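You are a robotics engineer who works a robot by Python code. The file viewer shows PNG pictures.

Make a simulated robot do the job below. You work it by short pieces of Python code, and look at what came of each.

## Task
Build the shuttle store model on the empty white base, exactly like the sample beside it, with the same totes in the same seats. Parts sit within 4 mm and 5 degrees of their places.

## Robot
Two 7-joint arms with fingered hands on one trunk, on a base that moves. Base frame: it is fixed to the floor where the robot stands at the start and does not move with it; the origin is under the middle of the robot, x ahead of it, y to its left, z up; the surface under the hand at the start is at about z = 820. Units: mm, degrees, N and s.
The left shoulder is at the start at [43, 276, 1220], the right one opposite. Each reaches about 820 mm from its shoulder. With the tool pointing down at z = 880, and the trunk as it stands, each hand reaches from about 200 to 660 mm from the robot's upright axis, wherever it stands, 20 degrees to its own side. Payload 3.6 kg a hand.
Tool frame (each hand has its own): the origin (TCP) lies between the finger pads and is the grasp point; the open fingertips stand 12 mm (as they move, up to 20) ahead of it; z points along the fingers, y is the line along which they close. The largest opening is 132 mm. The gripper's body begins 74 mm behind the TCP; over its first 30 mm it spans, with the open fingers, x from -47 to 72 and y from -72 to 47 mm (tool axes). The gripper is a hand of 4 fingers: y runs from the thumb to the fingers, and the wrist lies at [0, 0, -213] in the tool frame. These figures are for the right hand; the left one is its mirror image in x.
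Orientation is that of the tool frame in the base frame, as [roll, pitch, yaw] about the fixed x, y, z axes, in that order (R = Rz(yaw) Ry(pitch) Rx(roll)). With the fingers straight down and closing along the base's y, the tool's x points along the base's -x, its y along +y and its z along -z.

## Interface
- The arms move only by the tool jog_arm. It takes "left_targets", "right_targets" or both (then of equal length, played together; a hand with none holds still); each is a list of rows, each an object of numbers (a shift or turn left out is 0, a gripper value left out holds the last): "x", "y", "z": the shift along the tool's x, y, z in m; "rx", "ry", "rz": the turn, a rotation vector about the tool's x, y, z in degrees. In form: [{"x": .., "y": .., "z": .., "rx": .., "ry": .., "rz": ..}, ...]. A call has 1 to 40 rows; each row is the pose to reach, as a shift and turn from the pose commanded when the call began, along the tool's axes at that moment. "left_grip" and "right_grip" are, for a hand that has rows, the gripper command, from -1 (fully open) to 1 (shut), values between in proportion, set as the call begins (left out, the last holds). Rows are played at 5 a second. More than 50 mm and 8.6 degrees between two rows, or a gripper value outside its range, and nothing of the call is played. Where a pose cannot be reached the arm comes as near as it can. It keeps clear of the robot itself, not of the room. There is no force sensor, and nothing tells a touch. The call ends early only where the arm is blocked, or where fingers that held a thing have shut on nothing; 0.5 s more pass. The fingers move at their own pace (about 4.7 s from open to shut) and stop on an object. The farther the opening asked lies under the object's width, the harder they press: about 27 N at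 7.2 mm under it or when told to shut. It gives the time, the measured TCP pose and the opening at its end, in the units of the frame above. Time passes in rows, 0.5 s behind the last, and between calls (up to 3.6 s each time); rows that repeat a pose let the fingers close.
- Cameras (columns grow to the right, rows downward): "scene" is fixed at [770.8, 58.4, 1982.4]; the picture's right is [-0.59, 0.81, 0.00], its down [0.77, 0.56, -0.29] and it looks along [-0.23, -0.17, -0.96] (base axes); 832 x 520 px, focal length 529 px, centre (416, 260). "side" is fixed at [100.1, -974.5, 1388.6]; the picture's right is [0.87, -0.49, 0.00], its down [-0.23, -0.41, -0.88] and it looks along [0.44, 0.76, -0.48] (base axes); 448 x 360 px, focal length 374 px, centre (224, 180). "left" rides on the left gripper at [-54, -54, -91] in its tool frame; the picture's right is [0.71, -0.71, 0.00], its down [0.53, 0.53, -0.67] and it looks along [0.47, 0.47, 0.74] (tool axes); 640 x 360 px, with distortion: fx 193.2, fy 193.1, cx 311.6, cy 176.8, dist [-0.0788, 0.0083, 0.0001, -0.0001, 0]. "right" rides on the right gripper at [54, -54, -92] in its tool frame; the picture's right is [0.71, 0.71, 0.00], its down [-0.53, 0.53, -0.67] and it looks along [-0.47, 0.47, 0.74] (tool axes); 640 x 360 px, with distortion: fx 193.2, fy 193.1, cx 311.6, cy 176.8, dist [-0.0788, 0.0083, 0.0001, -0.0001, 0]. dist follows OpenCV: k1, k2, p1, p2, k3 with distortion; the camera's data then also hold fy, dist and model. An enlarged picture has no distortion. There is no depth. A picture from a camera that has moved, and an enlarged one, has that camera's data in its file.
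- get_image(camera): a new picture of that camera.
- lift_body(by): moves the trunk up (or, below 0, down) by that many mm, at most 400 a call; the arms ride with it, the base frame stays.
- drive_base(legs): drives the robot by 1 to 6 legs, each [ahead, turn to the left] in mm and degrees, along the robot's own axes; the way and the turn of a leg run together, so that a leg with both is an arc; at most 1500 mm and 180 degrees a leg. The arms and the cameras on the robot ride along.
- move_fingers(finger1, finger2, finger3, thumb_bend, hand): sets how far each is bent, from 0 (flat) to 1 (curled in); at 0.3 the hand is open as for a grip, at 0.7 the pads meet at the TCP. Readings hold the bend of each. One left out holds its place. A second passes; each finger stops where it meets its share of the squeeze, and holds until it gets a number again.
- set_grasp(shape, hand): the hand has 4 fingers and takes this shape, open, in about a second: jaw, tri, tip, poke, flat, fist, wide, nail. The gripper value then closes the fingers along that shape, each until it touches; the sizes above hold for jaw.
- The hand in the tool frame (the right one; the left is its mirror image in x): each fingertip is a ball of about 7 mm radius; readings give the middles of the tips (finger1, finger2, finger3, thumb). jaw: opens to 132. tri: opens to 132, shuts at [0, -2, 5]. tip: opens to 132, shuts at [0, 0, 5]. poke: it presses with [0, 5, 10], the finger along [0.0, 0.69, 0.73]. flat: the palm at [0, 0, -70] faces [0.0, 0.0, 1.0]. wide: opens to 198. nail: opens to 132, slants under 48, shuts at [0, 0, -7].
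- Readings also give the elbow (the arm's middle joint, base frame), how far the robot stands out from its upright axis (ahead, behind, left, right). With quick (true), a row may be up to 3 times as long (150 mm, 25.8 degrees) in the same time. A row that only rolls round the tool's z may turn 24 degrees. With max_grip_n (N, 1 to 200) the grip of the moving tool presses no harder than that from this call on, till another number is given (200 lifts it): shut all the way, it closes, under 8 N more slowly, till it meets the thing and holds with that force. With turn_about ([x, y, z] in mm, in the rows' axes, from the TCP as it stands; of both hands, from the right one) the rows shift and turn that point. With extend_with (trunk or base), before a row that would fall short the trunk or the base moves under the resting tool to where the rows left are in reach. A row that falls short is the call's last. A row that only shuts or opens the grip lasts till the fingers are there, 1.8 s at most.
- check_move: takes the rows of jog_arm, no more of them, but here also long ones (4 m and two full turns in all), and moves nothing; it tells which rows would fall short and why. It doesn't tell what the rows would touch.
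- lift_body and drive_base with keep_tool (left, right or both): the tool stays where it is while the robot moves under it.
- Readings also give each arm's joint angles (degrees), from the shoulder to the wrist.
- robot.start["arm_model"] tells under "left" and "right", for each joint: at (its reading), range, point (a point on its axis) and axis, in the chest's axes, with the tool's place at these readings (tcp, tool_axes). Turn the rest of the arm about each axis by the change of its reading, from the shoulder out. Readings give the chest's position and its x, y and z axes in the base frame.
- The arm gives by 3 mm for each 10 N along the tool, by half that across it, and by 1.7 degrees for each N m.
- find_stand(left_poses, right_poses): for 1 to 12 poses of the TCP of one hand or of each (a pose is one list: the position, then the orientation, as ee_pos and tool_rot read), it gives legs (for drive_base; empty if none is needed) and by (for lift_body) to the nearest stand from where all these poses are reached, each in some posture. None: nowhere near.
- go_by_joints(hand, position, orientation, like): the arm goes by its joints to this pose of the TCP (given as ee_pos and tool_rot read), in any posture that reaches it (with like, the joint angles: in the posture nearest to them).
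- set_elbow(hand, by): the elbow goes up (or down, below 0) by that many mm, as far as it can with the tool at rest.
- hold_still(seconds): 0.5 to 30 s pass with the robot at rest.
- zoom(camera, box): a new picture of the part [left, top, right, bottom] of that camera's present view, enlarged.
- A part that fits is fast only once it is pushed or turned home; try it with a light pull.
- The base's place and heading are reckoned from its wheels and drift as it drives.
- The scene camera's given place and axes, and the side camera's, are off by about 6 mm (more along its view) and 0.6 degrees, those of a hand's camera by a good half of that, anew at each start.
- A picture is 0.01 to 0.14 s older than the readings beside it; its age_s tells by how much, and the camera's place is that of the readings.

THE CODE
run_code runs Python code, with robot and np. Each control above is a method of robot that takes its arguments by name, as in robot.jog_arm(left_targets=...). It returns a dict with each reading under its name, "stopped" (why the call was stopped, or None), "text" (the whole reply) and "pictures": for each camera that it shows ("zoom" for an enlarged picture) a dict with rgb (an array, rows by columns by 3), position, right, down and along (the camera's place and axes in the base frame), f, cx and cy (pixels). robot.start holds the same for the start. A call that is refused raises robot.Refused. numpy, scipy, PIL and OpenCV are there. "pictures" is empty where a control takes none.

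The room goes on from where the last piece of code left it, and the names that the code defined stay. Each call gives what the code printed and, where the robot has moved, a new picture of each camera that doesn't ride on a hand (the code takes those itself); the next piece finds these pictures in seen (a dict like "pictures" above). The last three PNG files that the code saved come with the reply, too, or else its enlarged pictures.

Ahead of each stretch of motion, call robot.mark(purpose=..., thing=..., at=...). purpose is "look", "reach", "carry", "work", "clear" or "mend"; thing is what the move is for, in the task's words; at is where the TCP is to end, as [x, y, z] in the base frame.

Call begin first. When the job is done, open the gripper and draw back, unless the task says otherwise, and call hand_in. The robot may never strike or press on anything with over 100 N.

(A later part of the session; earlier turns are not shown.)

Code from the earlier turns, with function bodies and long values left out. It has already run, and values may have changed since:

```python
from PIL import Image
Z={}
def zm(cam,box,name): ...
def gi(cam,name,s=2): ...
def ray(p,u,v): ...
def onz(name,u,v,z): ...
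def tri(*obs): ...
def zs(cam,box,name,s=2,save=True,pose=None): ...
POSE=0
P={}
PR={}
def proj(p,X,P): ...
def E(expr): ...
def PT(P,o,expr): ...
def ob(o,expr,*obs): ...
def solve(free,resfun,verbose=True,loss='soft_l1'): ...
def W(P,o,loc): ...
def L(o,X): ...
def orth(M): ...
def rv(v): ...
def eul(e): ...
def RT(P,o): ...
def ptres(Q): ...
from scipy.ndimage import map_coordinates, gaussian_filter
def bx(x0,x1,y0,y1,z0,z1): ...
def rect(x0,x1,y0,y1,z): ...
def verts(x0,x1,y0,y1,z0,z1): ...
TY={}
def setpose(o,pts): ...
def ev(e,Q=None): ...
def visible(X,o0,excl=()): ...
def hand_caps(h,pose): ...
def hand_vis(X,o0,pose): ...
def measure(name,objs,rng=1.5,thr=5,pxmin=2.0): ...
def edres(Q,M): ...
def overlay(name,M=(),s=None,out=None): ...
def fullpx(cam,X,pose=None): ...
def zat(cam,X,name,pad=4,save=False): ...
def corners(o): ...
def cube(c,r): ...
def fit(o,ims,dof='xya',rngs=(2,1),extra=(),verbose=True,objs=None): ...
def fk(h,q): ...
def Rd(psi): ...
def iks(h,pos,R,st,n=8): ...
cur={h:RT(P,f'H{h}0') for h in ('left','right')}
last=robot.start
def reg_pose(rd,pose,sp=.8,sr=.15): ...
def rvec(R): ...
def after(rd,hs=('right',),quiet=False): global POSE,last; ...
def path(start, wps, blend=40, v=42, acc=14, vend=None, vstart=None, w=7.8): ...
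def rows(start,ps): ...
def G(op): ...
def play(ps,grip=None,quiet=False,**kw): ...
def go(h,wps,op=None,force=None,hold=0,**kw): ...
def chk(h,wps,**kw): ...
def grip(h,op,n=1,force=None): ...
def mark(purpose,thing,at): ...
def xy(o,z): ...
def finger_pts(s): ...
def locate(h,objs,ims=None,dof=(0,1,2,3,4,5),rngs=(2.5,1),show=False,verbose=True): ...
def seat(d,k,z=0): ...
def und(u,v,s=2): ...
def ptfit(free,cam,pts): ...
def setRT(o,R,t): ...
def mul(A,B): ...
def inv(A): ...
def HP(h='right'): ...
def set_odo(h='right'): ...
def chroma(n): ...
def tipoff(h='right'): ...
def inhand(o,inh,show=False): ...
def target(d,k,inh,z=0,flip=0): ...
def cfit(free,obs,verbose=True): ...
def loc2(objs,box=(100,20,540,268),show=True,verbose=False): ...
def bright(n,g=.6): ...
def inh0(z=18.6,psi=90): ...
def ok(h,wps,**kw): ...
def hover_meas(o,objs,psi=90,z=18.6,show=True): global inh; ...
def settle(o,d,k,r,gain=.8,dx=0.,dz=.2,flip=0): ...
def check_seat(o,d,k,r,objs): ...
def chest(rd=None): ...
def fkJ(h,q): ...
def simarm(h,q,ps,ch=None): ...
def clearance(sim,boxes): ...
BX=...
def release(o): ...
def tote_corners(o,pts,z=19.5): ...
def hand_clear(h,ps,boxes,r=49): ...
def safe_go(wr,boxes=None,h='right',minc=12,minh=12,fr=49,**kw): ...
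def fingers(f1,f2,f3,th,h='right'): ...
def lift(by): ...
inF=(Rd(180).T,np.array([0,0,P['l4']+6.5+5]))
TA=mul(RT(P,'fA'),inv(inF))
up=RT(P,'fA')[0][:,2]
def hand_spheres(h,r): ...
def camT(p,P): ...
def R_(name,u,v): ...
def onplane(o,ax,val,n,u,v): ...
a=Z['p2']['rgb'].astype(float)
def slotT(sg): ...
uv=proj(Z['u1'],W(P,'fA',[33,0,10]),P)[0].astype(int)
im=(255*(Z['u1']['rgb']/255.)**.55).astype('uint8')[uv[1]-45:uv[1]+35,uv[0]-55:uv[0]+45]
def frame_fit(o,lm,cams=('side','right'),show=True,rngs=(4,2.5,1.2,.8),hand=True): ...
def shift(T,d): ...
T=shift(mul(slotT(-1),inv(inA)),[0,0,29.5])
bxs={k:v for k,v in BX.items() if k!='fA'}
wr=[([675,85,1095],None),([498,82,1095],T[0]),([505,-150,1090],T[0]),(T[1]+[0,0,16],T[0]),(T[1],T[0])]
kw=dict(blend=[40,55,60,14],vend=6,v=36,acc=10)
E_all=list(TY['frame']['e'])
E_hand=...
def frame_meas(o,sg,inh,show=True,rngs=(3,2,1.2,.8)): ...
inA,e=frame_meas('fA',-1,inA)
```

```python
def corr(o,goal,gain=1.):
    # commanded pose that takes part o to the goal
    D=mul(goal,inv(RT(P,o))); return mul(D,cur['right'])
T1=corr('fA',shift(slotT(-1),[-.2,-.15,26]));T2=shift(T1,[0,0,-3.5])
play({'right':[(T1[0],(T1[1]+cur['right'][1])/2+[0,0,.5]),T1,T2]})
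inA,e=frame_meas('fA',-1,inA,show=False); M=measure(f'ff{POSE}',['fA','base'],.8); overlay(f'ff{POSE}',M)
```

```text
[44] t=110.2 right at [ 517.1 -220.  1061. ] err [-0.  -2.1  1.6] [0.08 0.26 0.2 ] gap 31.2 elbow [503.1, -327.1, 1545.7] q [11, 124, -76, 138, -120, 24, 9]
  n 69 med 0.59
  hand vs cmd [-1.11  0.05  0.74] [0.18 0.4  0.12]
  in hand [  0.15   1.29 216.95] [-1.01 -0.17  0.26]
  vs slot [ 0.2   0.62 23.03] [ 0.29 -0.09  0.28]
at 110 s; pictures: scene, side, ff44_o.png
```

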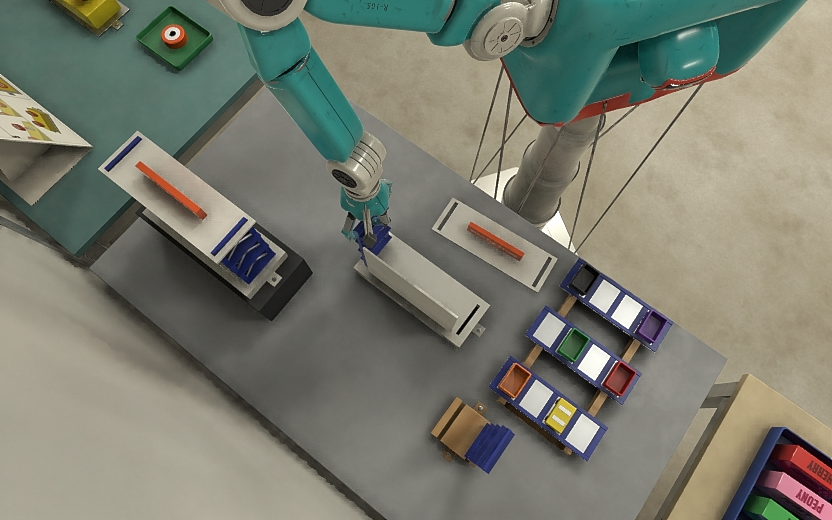

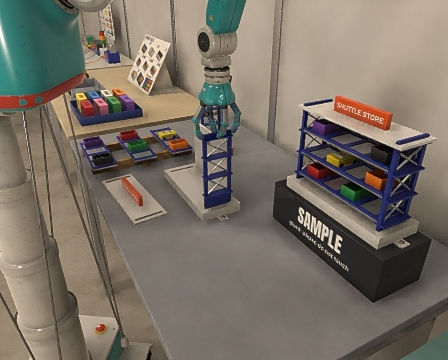

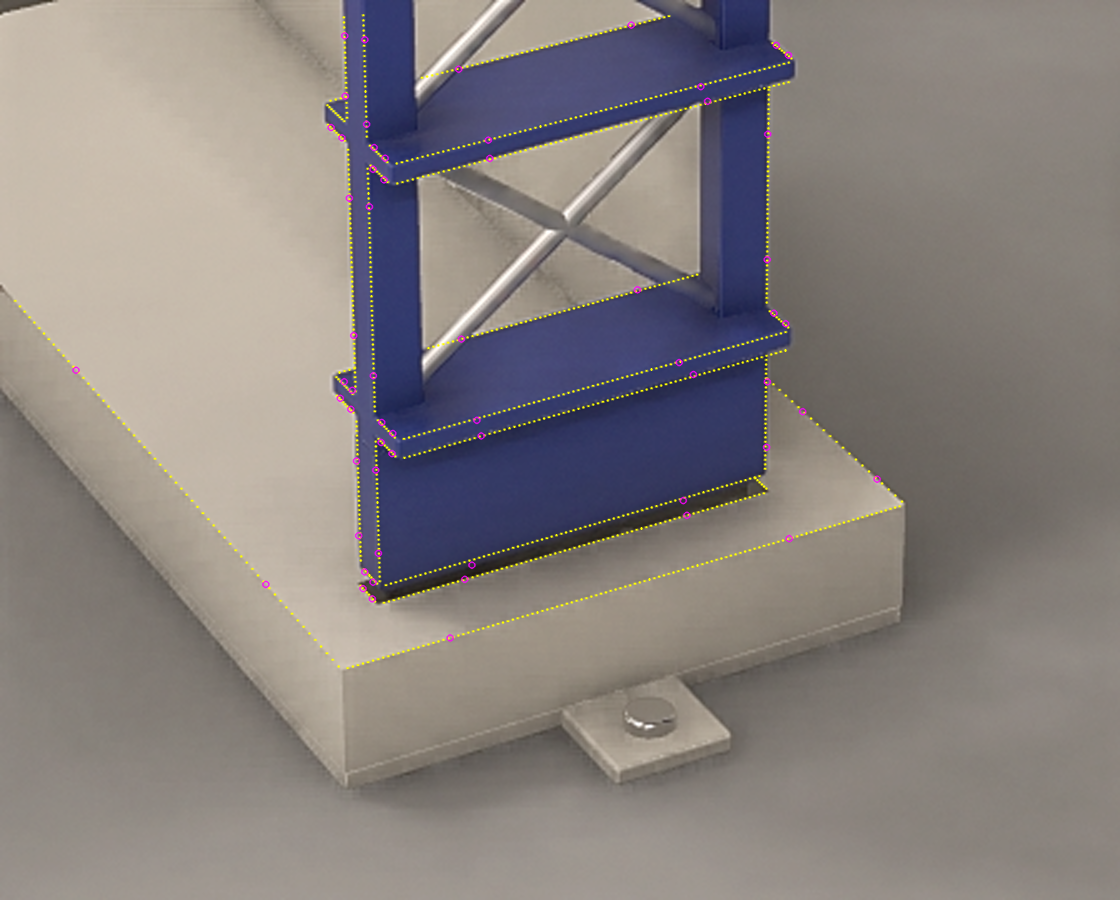

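```python
T1=corr('fA',shift(slotT(-1),[0,.1,21]))
play({'right':[shift(T1,[0,0,-d]) for d in (0,3,7,11)]})
inA,e=frame_meas('fA',-1,inA,show=False,rngs=(5,3,1.5,.8)); M=measure(f'ff{POSE}',['fA','base'],.8); overlay(f'ff{POSE}',M); print(last['right_fingertips'])
```

```text
[45] t=111.3 right at [ 517.7 -218.6 1046.7] err [ 0.4 -1.3  0.3] [ 0.07  0.17 -0.22] gap 31.2 elbow [511.2, -328.0, 1525.6] q [11, 120, -77, 137, -124, 25, 12]
  n 67 med 0.57
  hand vs cmd [-0.38 -0.22 -0.4 ] [-0.    0.2  -0.17]
  in hand [ -1.3    1.1  217.33] [-0.92 -0.57  0.33]
  vs slot [ 0.08 -0.65  8.48] [-0.09  0.19 -0.34]
[[44.1, -0.6, 4.6], [0.6, 11.9, 5.7], [-43.3, 0.6, 5.2], [0.4, -13.8, 5.8]]
at 111 s; pictures: scene, side, ff45_o.png
```

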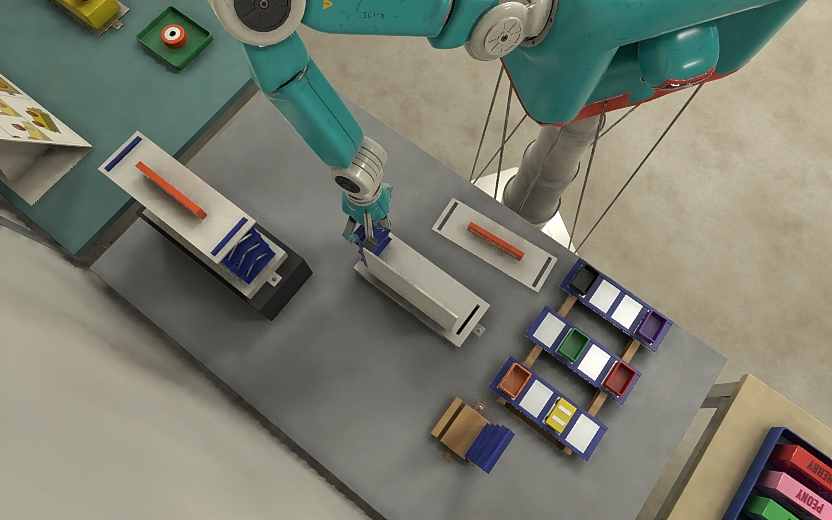

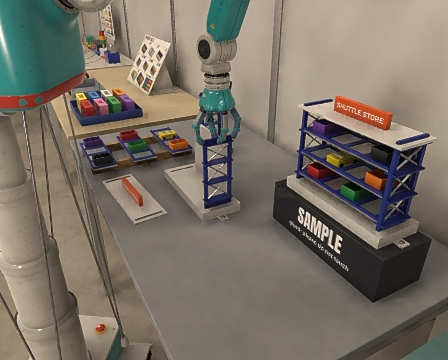

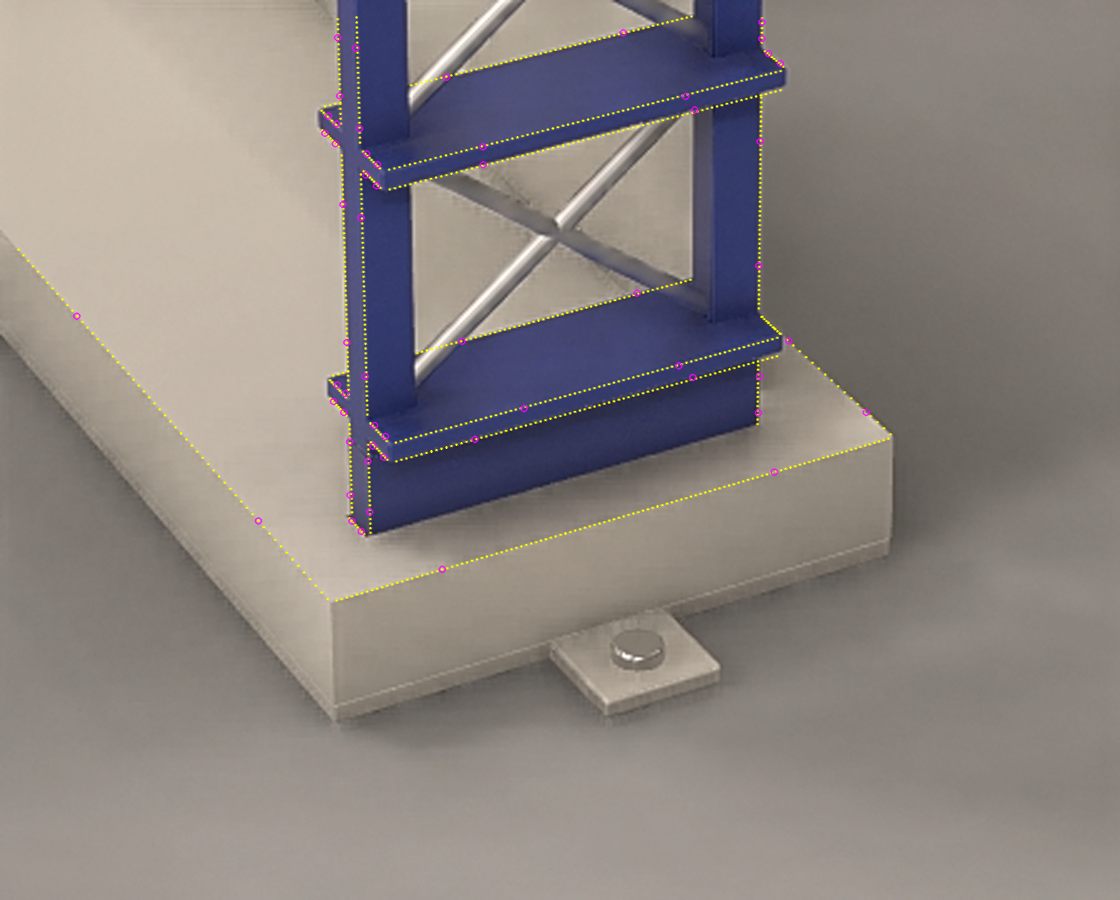

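```python
T1=cur['right']
mark('work','end frame',T1[1]-[0,0,8.5])
play({'right':[shift(T1,[0,0,-d]) for d in (4,8,10.5,12)]})
inA,e=frame_meas('fA',-1,inA,show=False,rngs=(5,3,1.5,.8)); M=measure(f'ff{POSE}',['fA','base'],.8); overlay(f'ff{POSE}',M); print(last['right_fingertips'])
```

```text
[46] t=112.4 right at [ 518.6 -219.9 1039.4] err [ 1.3 -2.6  5. ] [ 0.07  0.07 -0.12] gap 31.1 elbow [516.6, -331.5, 1516.7] q [11, 118, -77, 136, -126, 26, 14]
  n 65 med 0.51
  hand vs cmd [-0.95 -0.6   3.38] [ 0.13 -0.08 -0.07]
  in hand [ -1.79   1.22 217.46] [-0.91 -0.74  0.28]
  vs slot [ 0.05 -0.63  0.13] [ 0.05  0.09 -0.19]
[[44.1, -0.6, 4.6], [0.6, 11.9, 5.7], [-43.3, 0.6, 5.2], [0.4, -13.8, 5.8]]
at 112 s; pictures: scene, side, ff46_o.png
```

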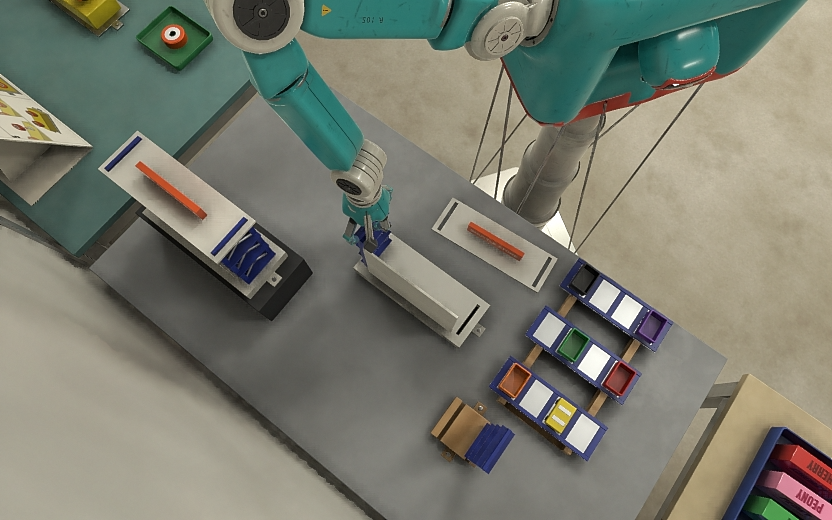

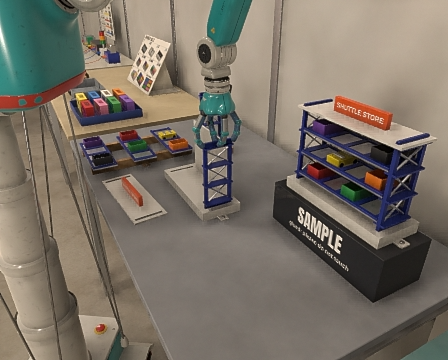

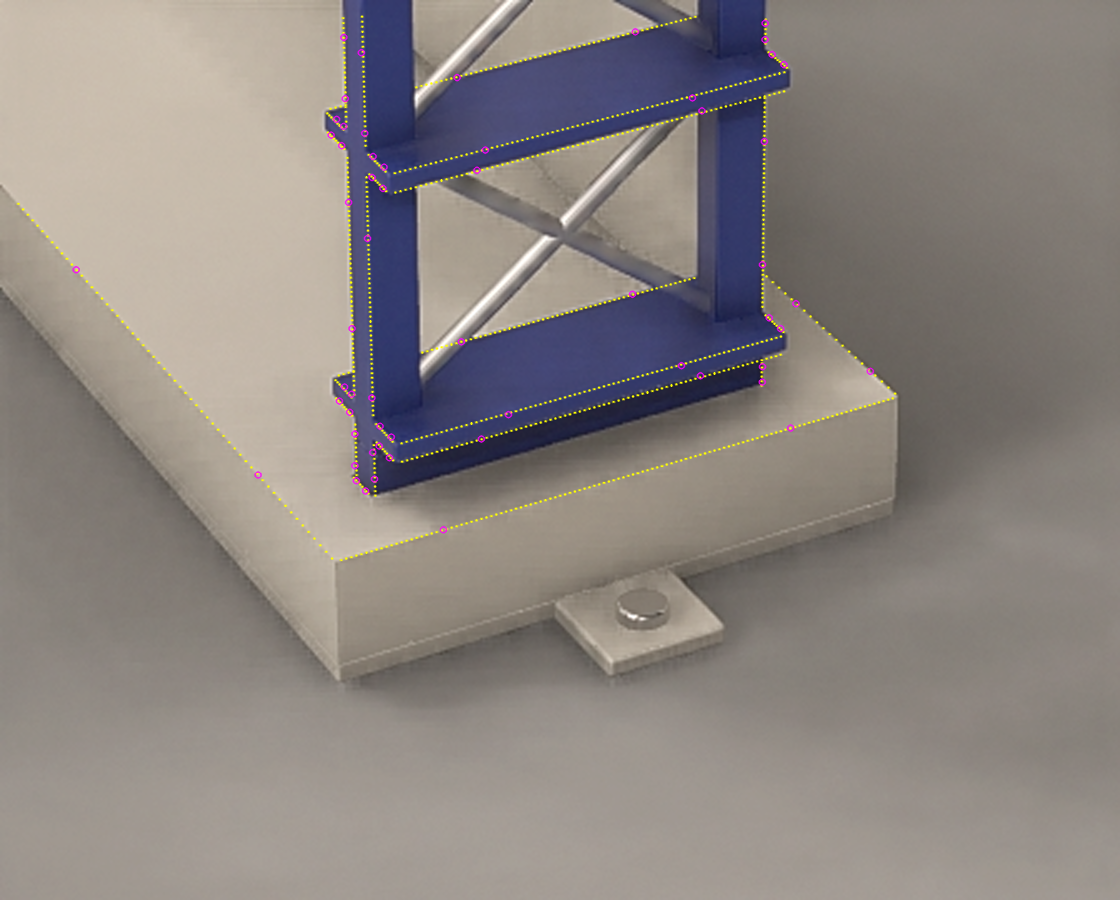

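```python
mark('clear','end frame',cur['right'][1]+[0,0,50])
play({'right':[shift(cur['right'],[-.3,0,3.6])]})
fingers(.40,.56,.40,.56)
setRT('fA',*slotT(-1))
inF=(inF[0],np.array([0,0,P['l4']+13.2]))
TB=mul(RT(P,'fB'),inv(inF)); up=RT(P,'fB')[0][:,2]
mark('reach','end frame',TB[1])
t=cur['right'][1]
safe_go([(t+[0,0,50],cur['right'][0]),(TB[1]+up*55+[-12,-25,0],TB[0]),(TB[1]+up*22,TB[0])],blend=[25,25],vend=8,vstart=10,fr=[57,31,57,31],minh=-8)
for i in range(3): PR[f'Hright{POSE}_{i}']=(0,1.5)
locate('right',['d3','d2','base'],rngs=(4,3,1.5,1),verbose=False)
zat('right',corners('fB'),'p1',pad=6);M=measure('p1',['fB']);overlay('p1',M)
zat('side',corners('fA'),'p2');zat('scene',corners('fA'),'p3')
M=fit('fA',['p2','p3'],dof='xyzrpa',rngs=(4,2,1,.8)); e=mul(inv(slotT(-1)),RT(P,'fA')); print('  vs slot',e[1].round(2),rvec(e[0]).round(2)); overlay('p3',M)
```

```text
[47] t=112.8 right at [ 518.2 -220.2 1039.7] err [ 1.2 -2.9  1.7] [ 0.07  0.07 -0.22] gap 30.9 elbow [515.1, -333.0, 1517.1] q [11, 119, -77, 136, -126, 26, 14]
[48] t=113.9 right at [ 518.1 -218.7 1038.4] err [ 1.1 -1.4  0.4] [ 0.07 -0.03 -0.02] gap 49.4 elbow [514.1, -328.4, 1518.3] q [11, 119, -77, 136, -126, 26, 14]
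   tips [[57.4, -0.7, 5.0], [0.6, 27.3, 4.2], [-57.4, -0.4, 5.0], [-0.9, -30.1, 4.8]] [0.4, 0.58, 0.4, 0.56]
  check OK 17 (168, 'fA', 0, [514.0, -338.0, 1521.0]) (np.float64(8.6), 'fA', 0, 20)
[49] t=117.8 right at [ 719.3  200.6 1060.3] err [ 1.8 -1.7  0.1] [ 0.29  0.19 -0.13] gap 49.4 elbow [558.4, -25.3, 1324.8] q [62, 45, -58, 43, -103, 83, -26]
  true [ 717.57  201.32 1060.34] vs cmd [-0.01 -1.03  0.08] [ 0.29 -0.06 -0.25]
fA_x=517.30(0.10) fA_y=-214.85(0.12) fA_z=820.34(0.05) fA_r=0.94(0.04) fA_p=0.09(0.04) fA_a=-1.57(0.07)
  n 45 rms 0.94 med 0.68
  vs slot [0.25 0.01 0.12] [ 0.94  0.09 -0.12]
at 118 s; pictures: scene, side, p1_o.png, p3_o.png
```

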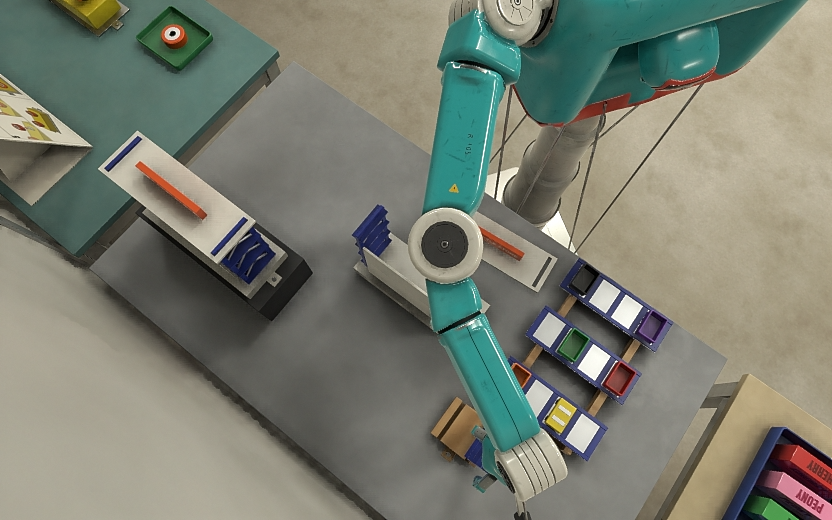

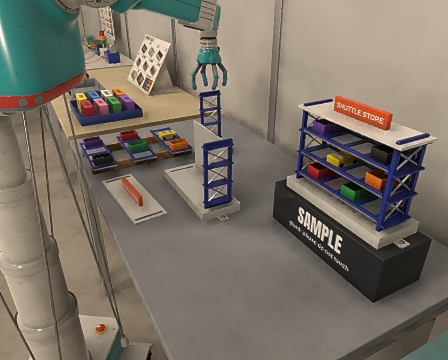

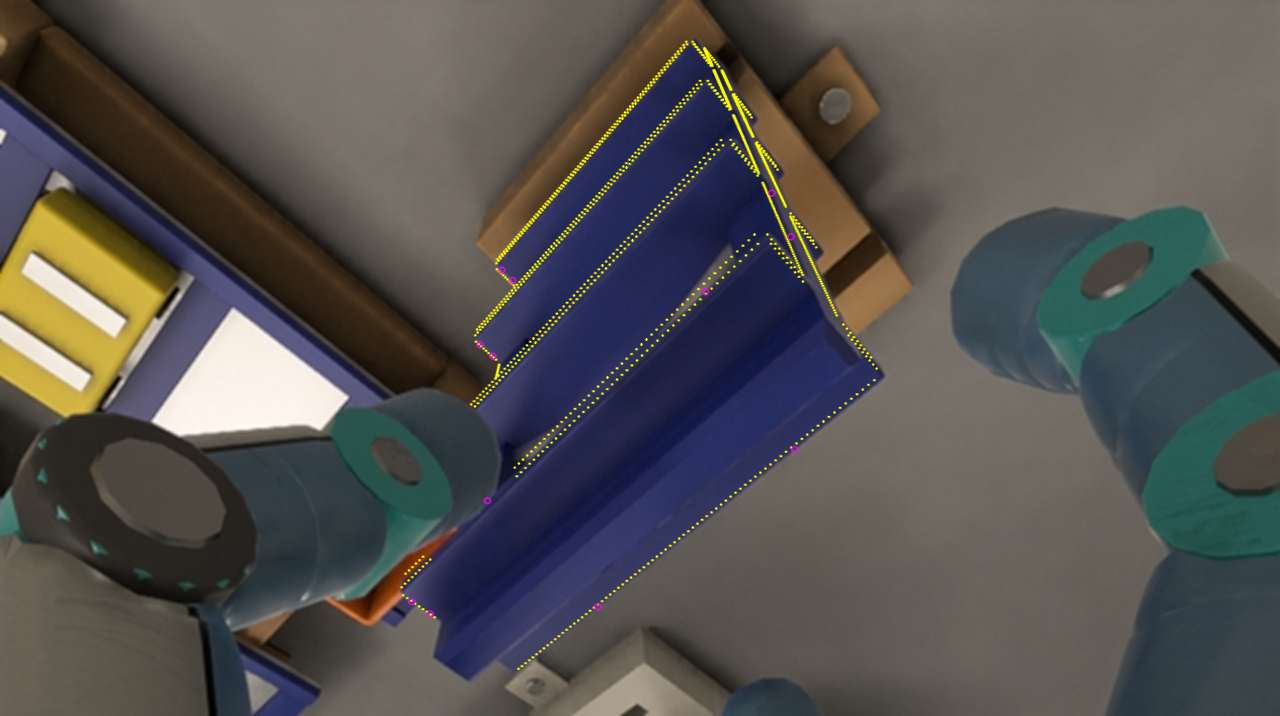

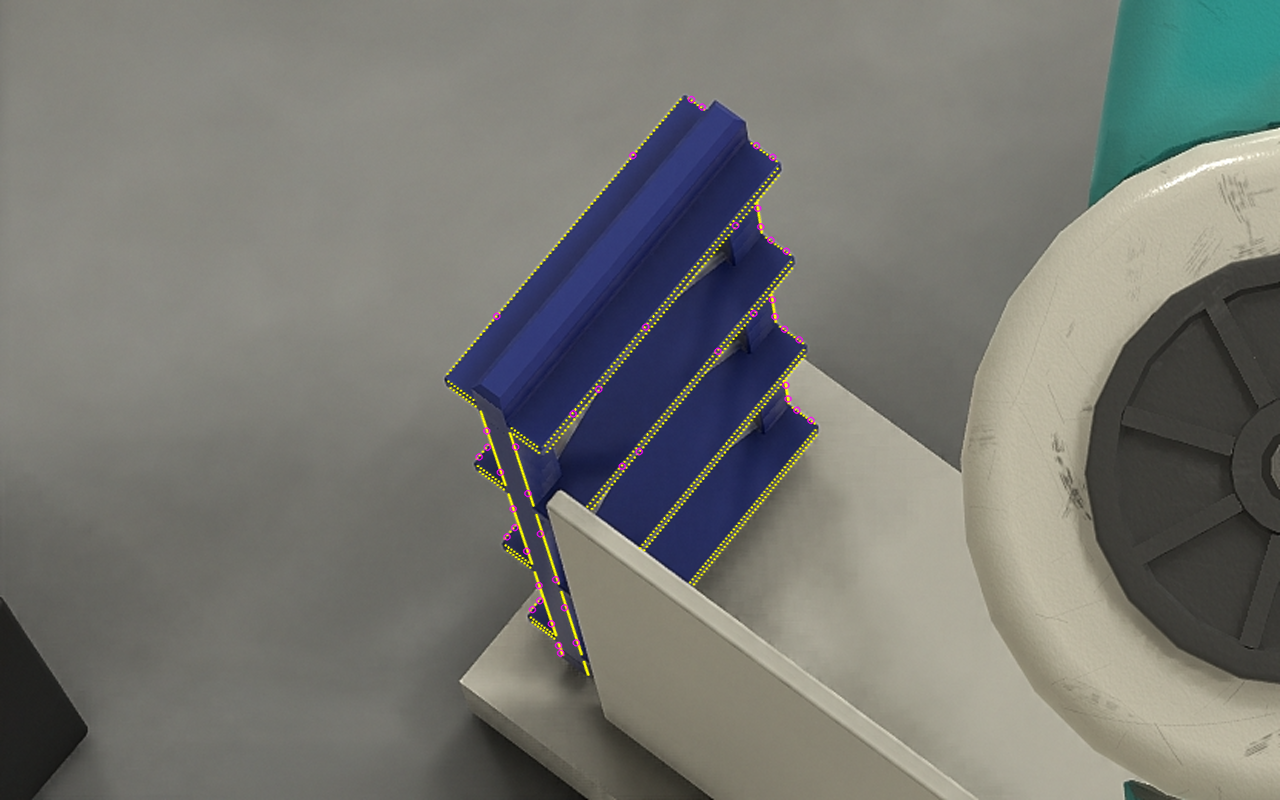

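```python
cur['right']=(rv([.15,0,-.15])@cur['right'][0],cur['right'][1]+[-.2,-.7,0])
TB=shift(TB,-up*.6)
go('right',[(TB[1],TB[0])],acc=6)
grip('right',0,n=2,force=22)
tp=np.array(last['right_fingertips']); assert 41<tp[0,0]<47
inB=(inF[0],np.array([0,0,217.3]))
T=shift(mul(slotT(1),inv(inB)),[-1,1,30])
mark('carry','end frame',T[1]-[0,0,30])
bxs={k:v for k,v in BX.items() if k!='fB'}
wr=[(TB[1]+up*70,TB[0]),([640,95,1102],T[0]),([520,75,1092],T[0]),(T[1]+[0,0,14],T[0]),(T[1],T[0])]
safe_go(wr,boxes=bxs,blend=[30,60,35,12],vend=6,vstart=6,v=34,acc=10)
print(last['right_fingertips'])
inB,e=frame_meas('fB',1,inB,rngs=(5,4,2.5,1.2,.8))
```

```text
[50] t=119.6 right at [ 719.1  198.5 1038.6] err [ 1.6 -3.1  1. ] [-0.21  0.    0.37] gap 49.4 elbow [554.8, -20.0, 1311.7] q [61, 43, -59, 40, -104, 80, -28]
[51] t=120.5 right at [ 719.2  199.  1038.1] err [ 1.7 -2.6  0.5] [-0.21  0.    0.37] gap 41.8 elbow [555.0, -18.4, 1315.8] q [62, 42, -59, 40, -103, 80, -28]
   tips [[46.1, 0.8, 5.1], [0.5, 19.2, 5.0], [-45.1, -0.2, 5.0], [-0.1, -19.3, 5.1]] [0.46, 0.62, 0.47, 0.63]
  check OK 16 (169, 'smp', 15, [586.0, -238.0, 1351.0]) (np.float64(48.2), 'wall', 15, 8)
[52] t=124.4 right at [ 524.2   33.1 1069.4] err [ 1.9 -2.9  1.9] [-0.1  -0.1   0.43] gap 31.3 elbow [584.0, -230.2, 1352.5] q [36, 79, -55, 125, -106, 77, 20]
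[[43.4, 0.5, 5.0], [-0.3, 8.0, 2.1], [-42.3, -0.1, 5.1], [-0.3, -6.2, 2.9]]
  n 48 med 0.98
  hand vs cmd [ 1.08  2.18 -0.43] [-0.74  0.25  0.61]
  in hand [ -6.32   0.68 216.53] [-0.57 -2.09  0.62]
  vs slot [-7.18 -0.4  30.4 ] [-1.33  2.32 -0.02]
at 124 s; pictures: scene, side, ff52_o.png, fg52_o.png, fc52_o.png
```

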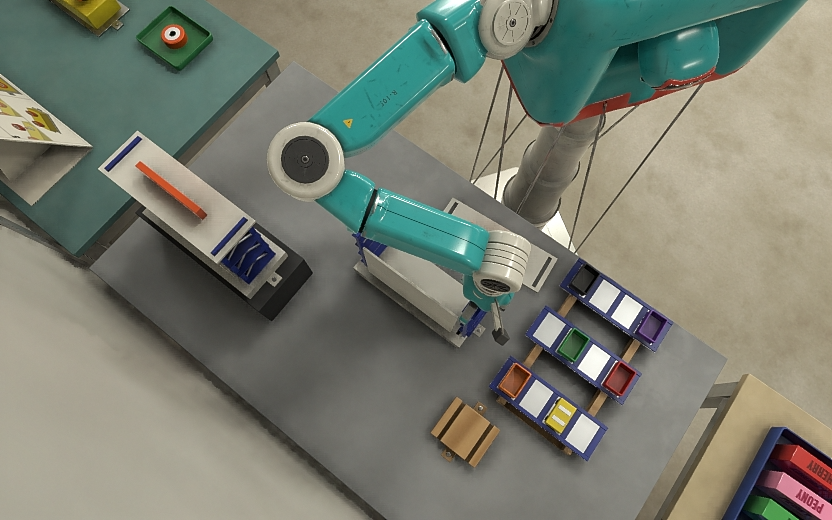

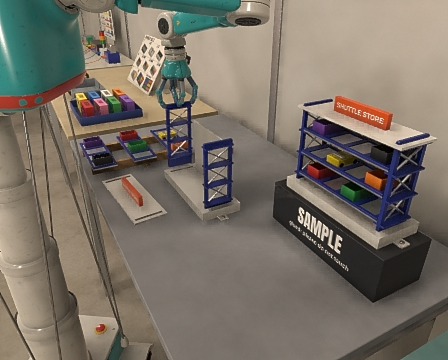

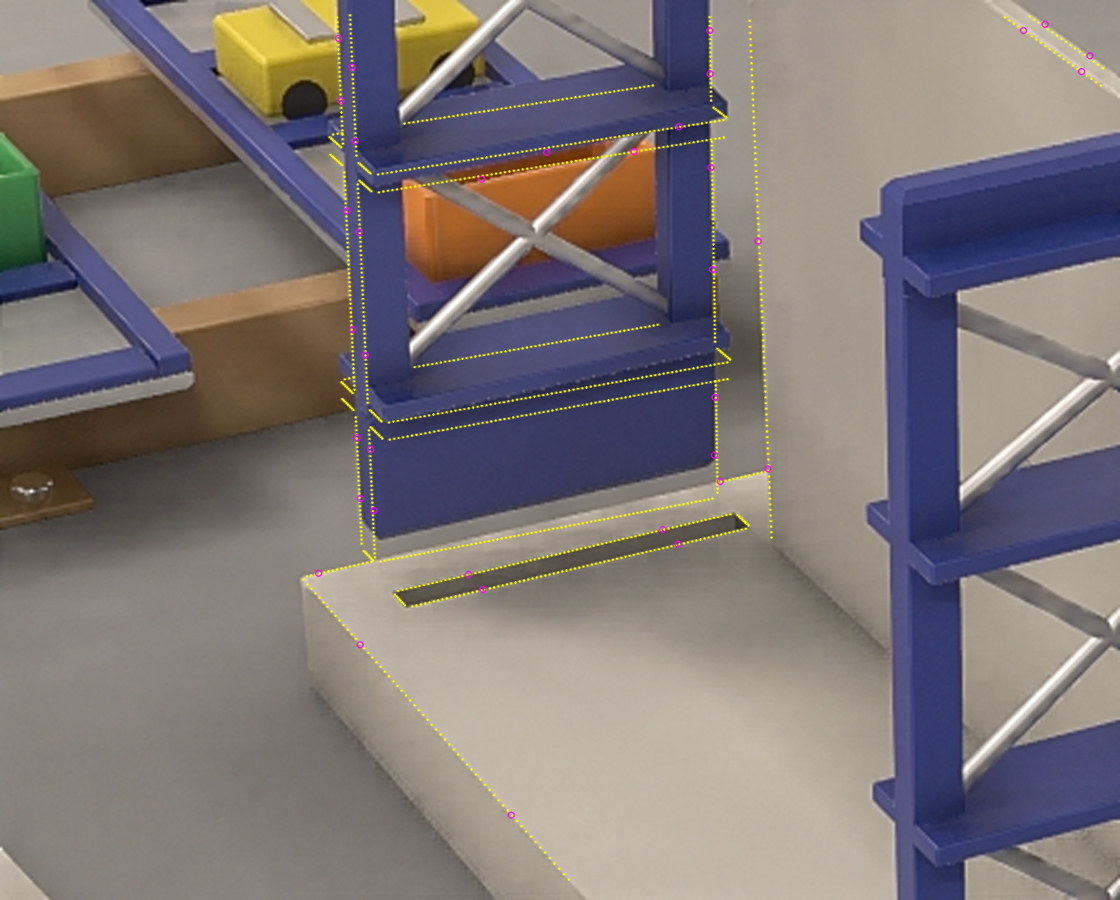

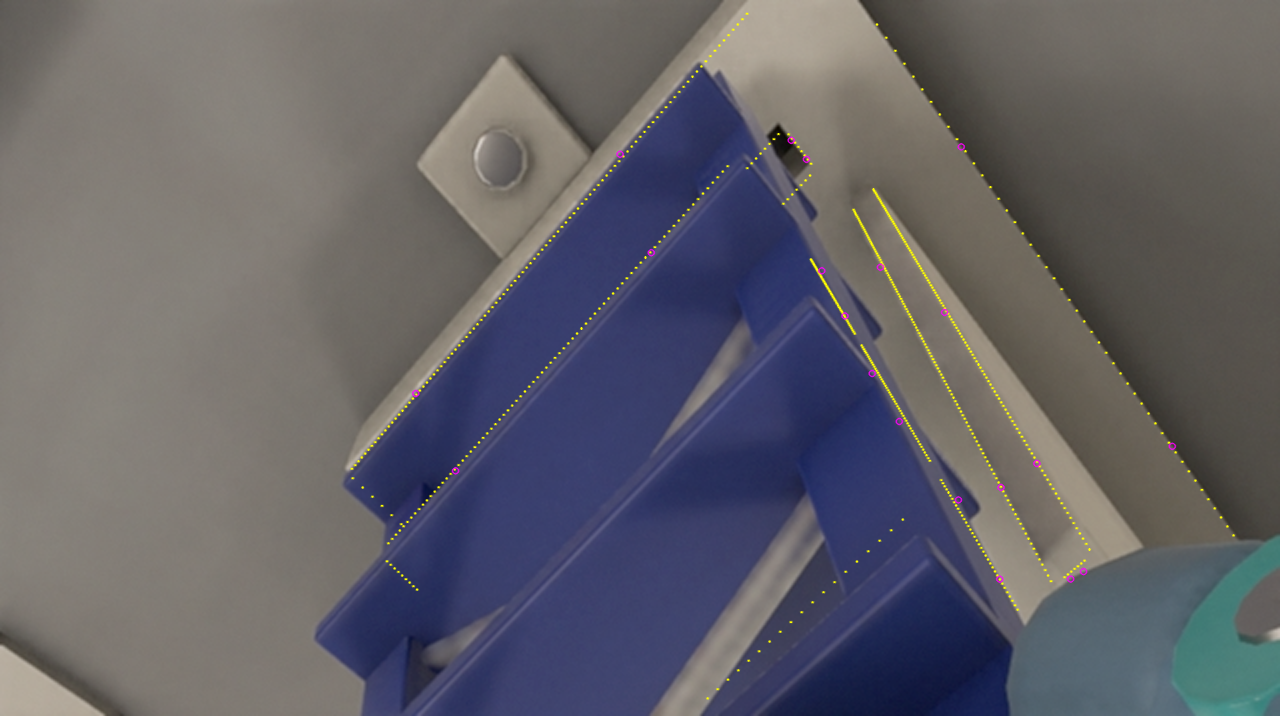

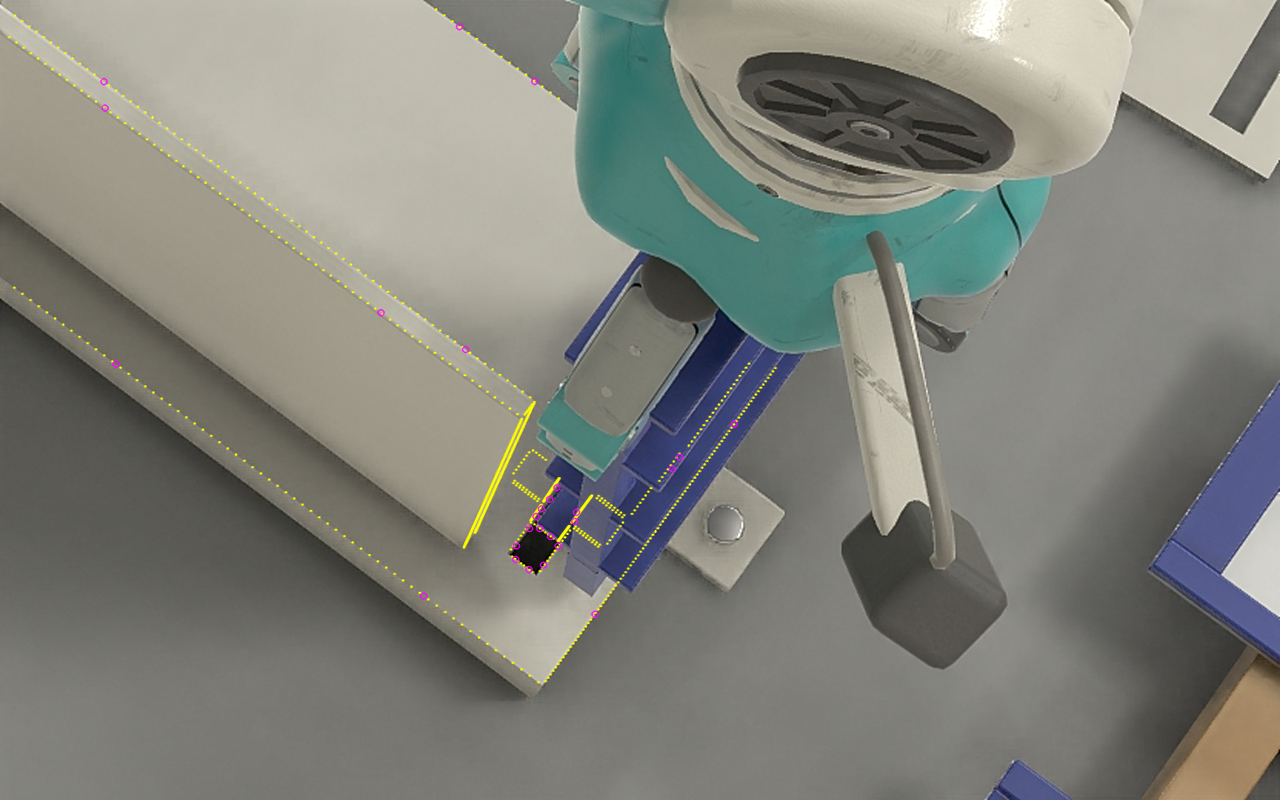

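```python
zat('side',cube(cur['right'][1]-[0,0,5],[45,45,30]),'p3');bright('p3',.75)
zat('right',cube(cur['right'][1]-[0,0,5],[50,20,10]),'p2');bright('p2')
bright(f'fs{POSE}',1)
```

```text
at 124 s; pictures: p3.png, p2.png, fs52.png
```

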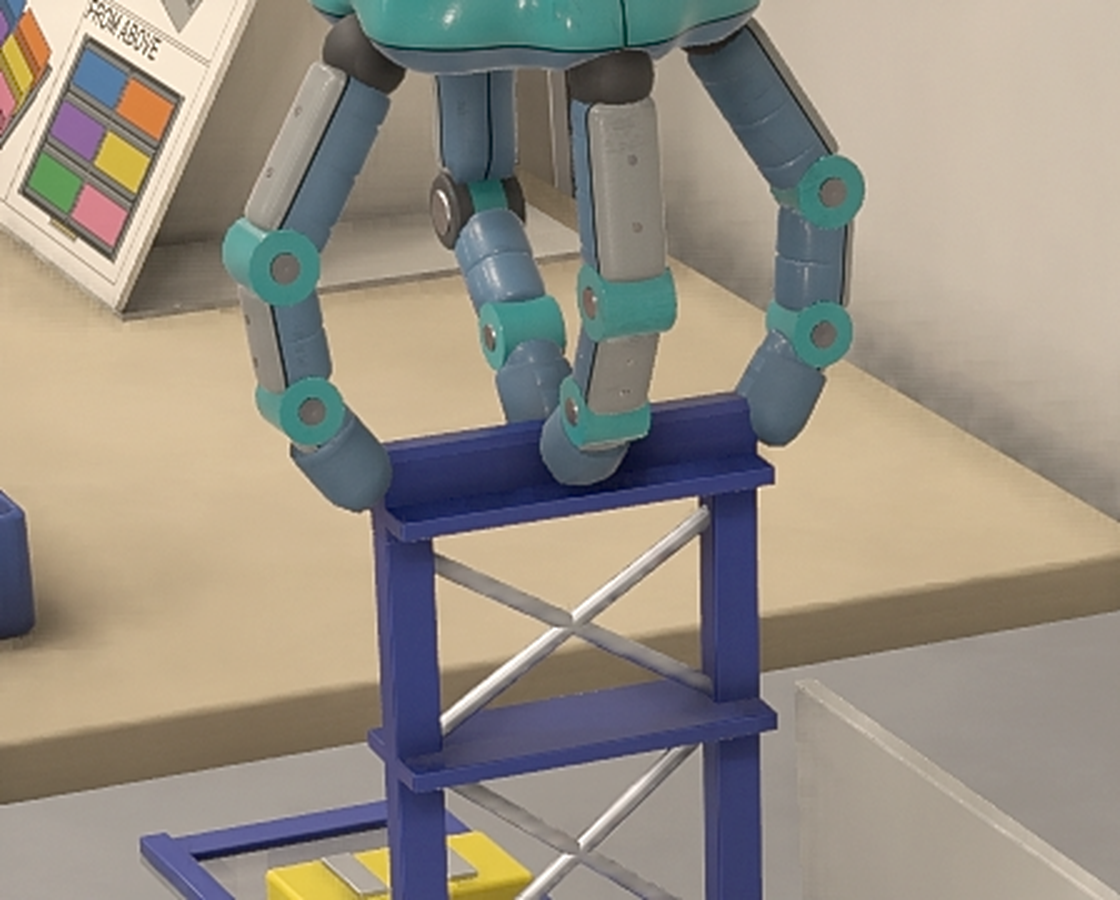

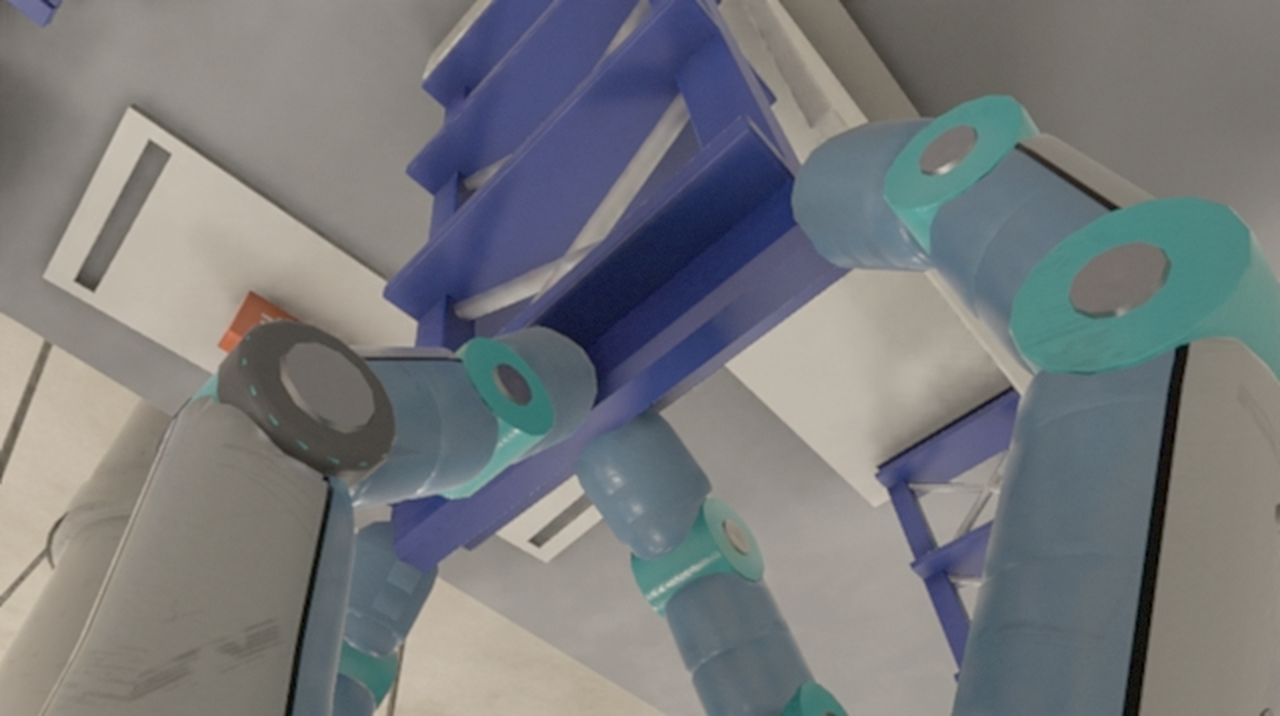

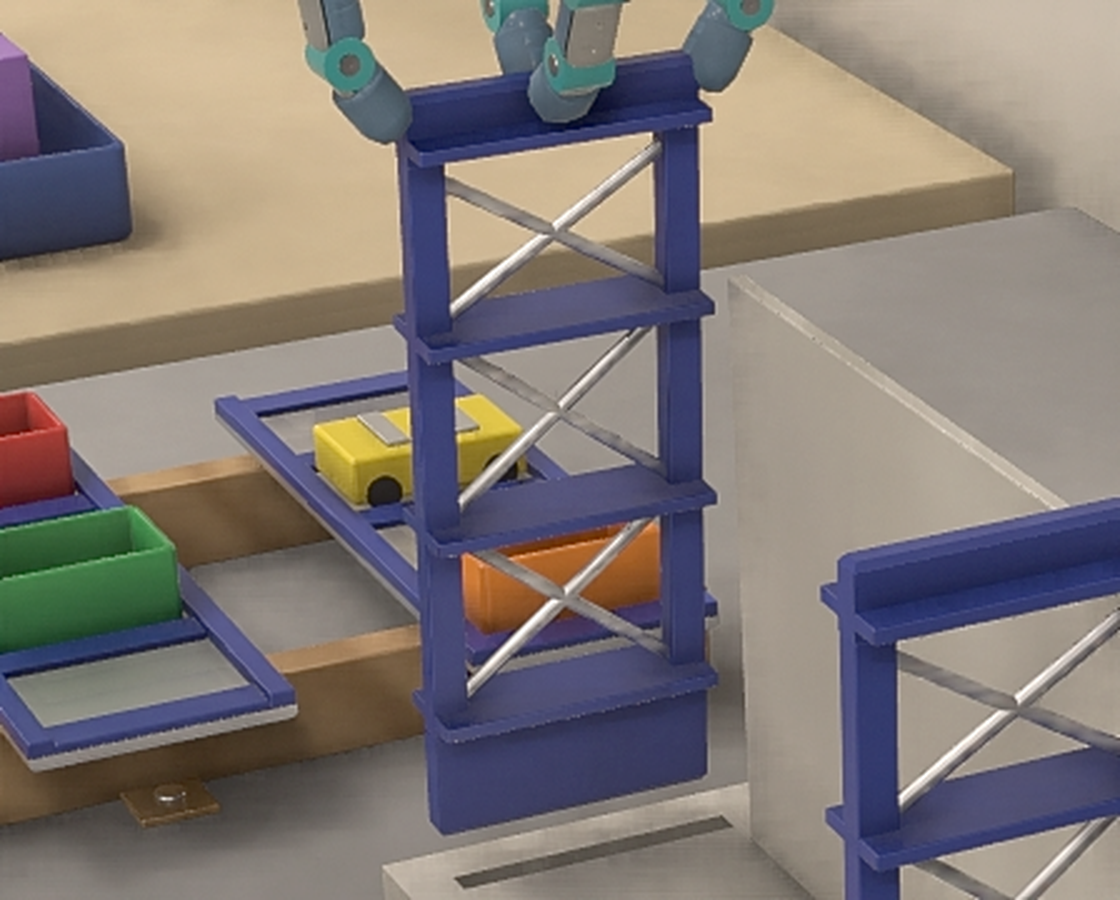

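```python
H=f'Hright{POSE}'
for i,v in enumerate([-1.2,1.8,-.5,0,0,0]): P[f'{H}_{i}']=v
n1,n2,n3=f'fs{POSE}',f'fg{POSE}',f'fc{POSE}'
cfit([f'fB_{d}' for d in 'xyzrpa'],[('fB','fL,-lW,l4',n1,711,109),('fB','fL,-lW,l3',n1,714,302),('fB','fL,-lW,l2',n1,717,492),('fB','fL,-lW,l1',n1,718,675),('fB','-fL,lW,l3',n1,394,317),('fB','-fL,lW,l1',n1,414,692),('fB','-fL,-fT,6',n1,441,833),
 ('fB','fL,lW,l1-lt',n3,632,593),('fB','fL,fT,6',n3,593,597),('fB','-fL,lW,l1-2',n2,343,484),('fB','fL,lW,l1-lt',n2,699,62),('fB','-fL,lW,l2-2',n2,315,636)])
inB=mul(inv(HP()),RT(P,'fB'))
inB,e=frame_meas('fB',1,inB,rngs=(2,1.2,.8))
```

```text
fB_x=522.79(0.33) fB_y=49.01(0.42) fB_z=851.74(0.40) fB_r=3.94(0.41) fB_p=-0.02(0.27) fB_a=-1.22(0.35)
[ 0.2  0.2  0.2  0.1  0.1  0.2  0.8 -0.6 -0.3 -0.3  0.1 -0.3  0.9 -0.2  0.2  0.7  0.   0.2  0.5 -0.6 -1.1  1.8  0.  -0.3]
  n 57 med 0.62
  hand vs cmd [0.36 0.42 0.87] [-0.42  0.05  0.52]
  in hand [ -0.54 -14.19 216.3 ] [ 4.32 -0.28  1.17]
  vs slot [-1.47 14.   31.77] [ 3.89  0.33 -0.65]
at 124 s; pictures: ff52_o.png, fg52_o.png, fc52_o.png
```

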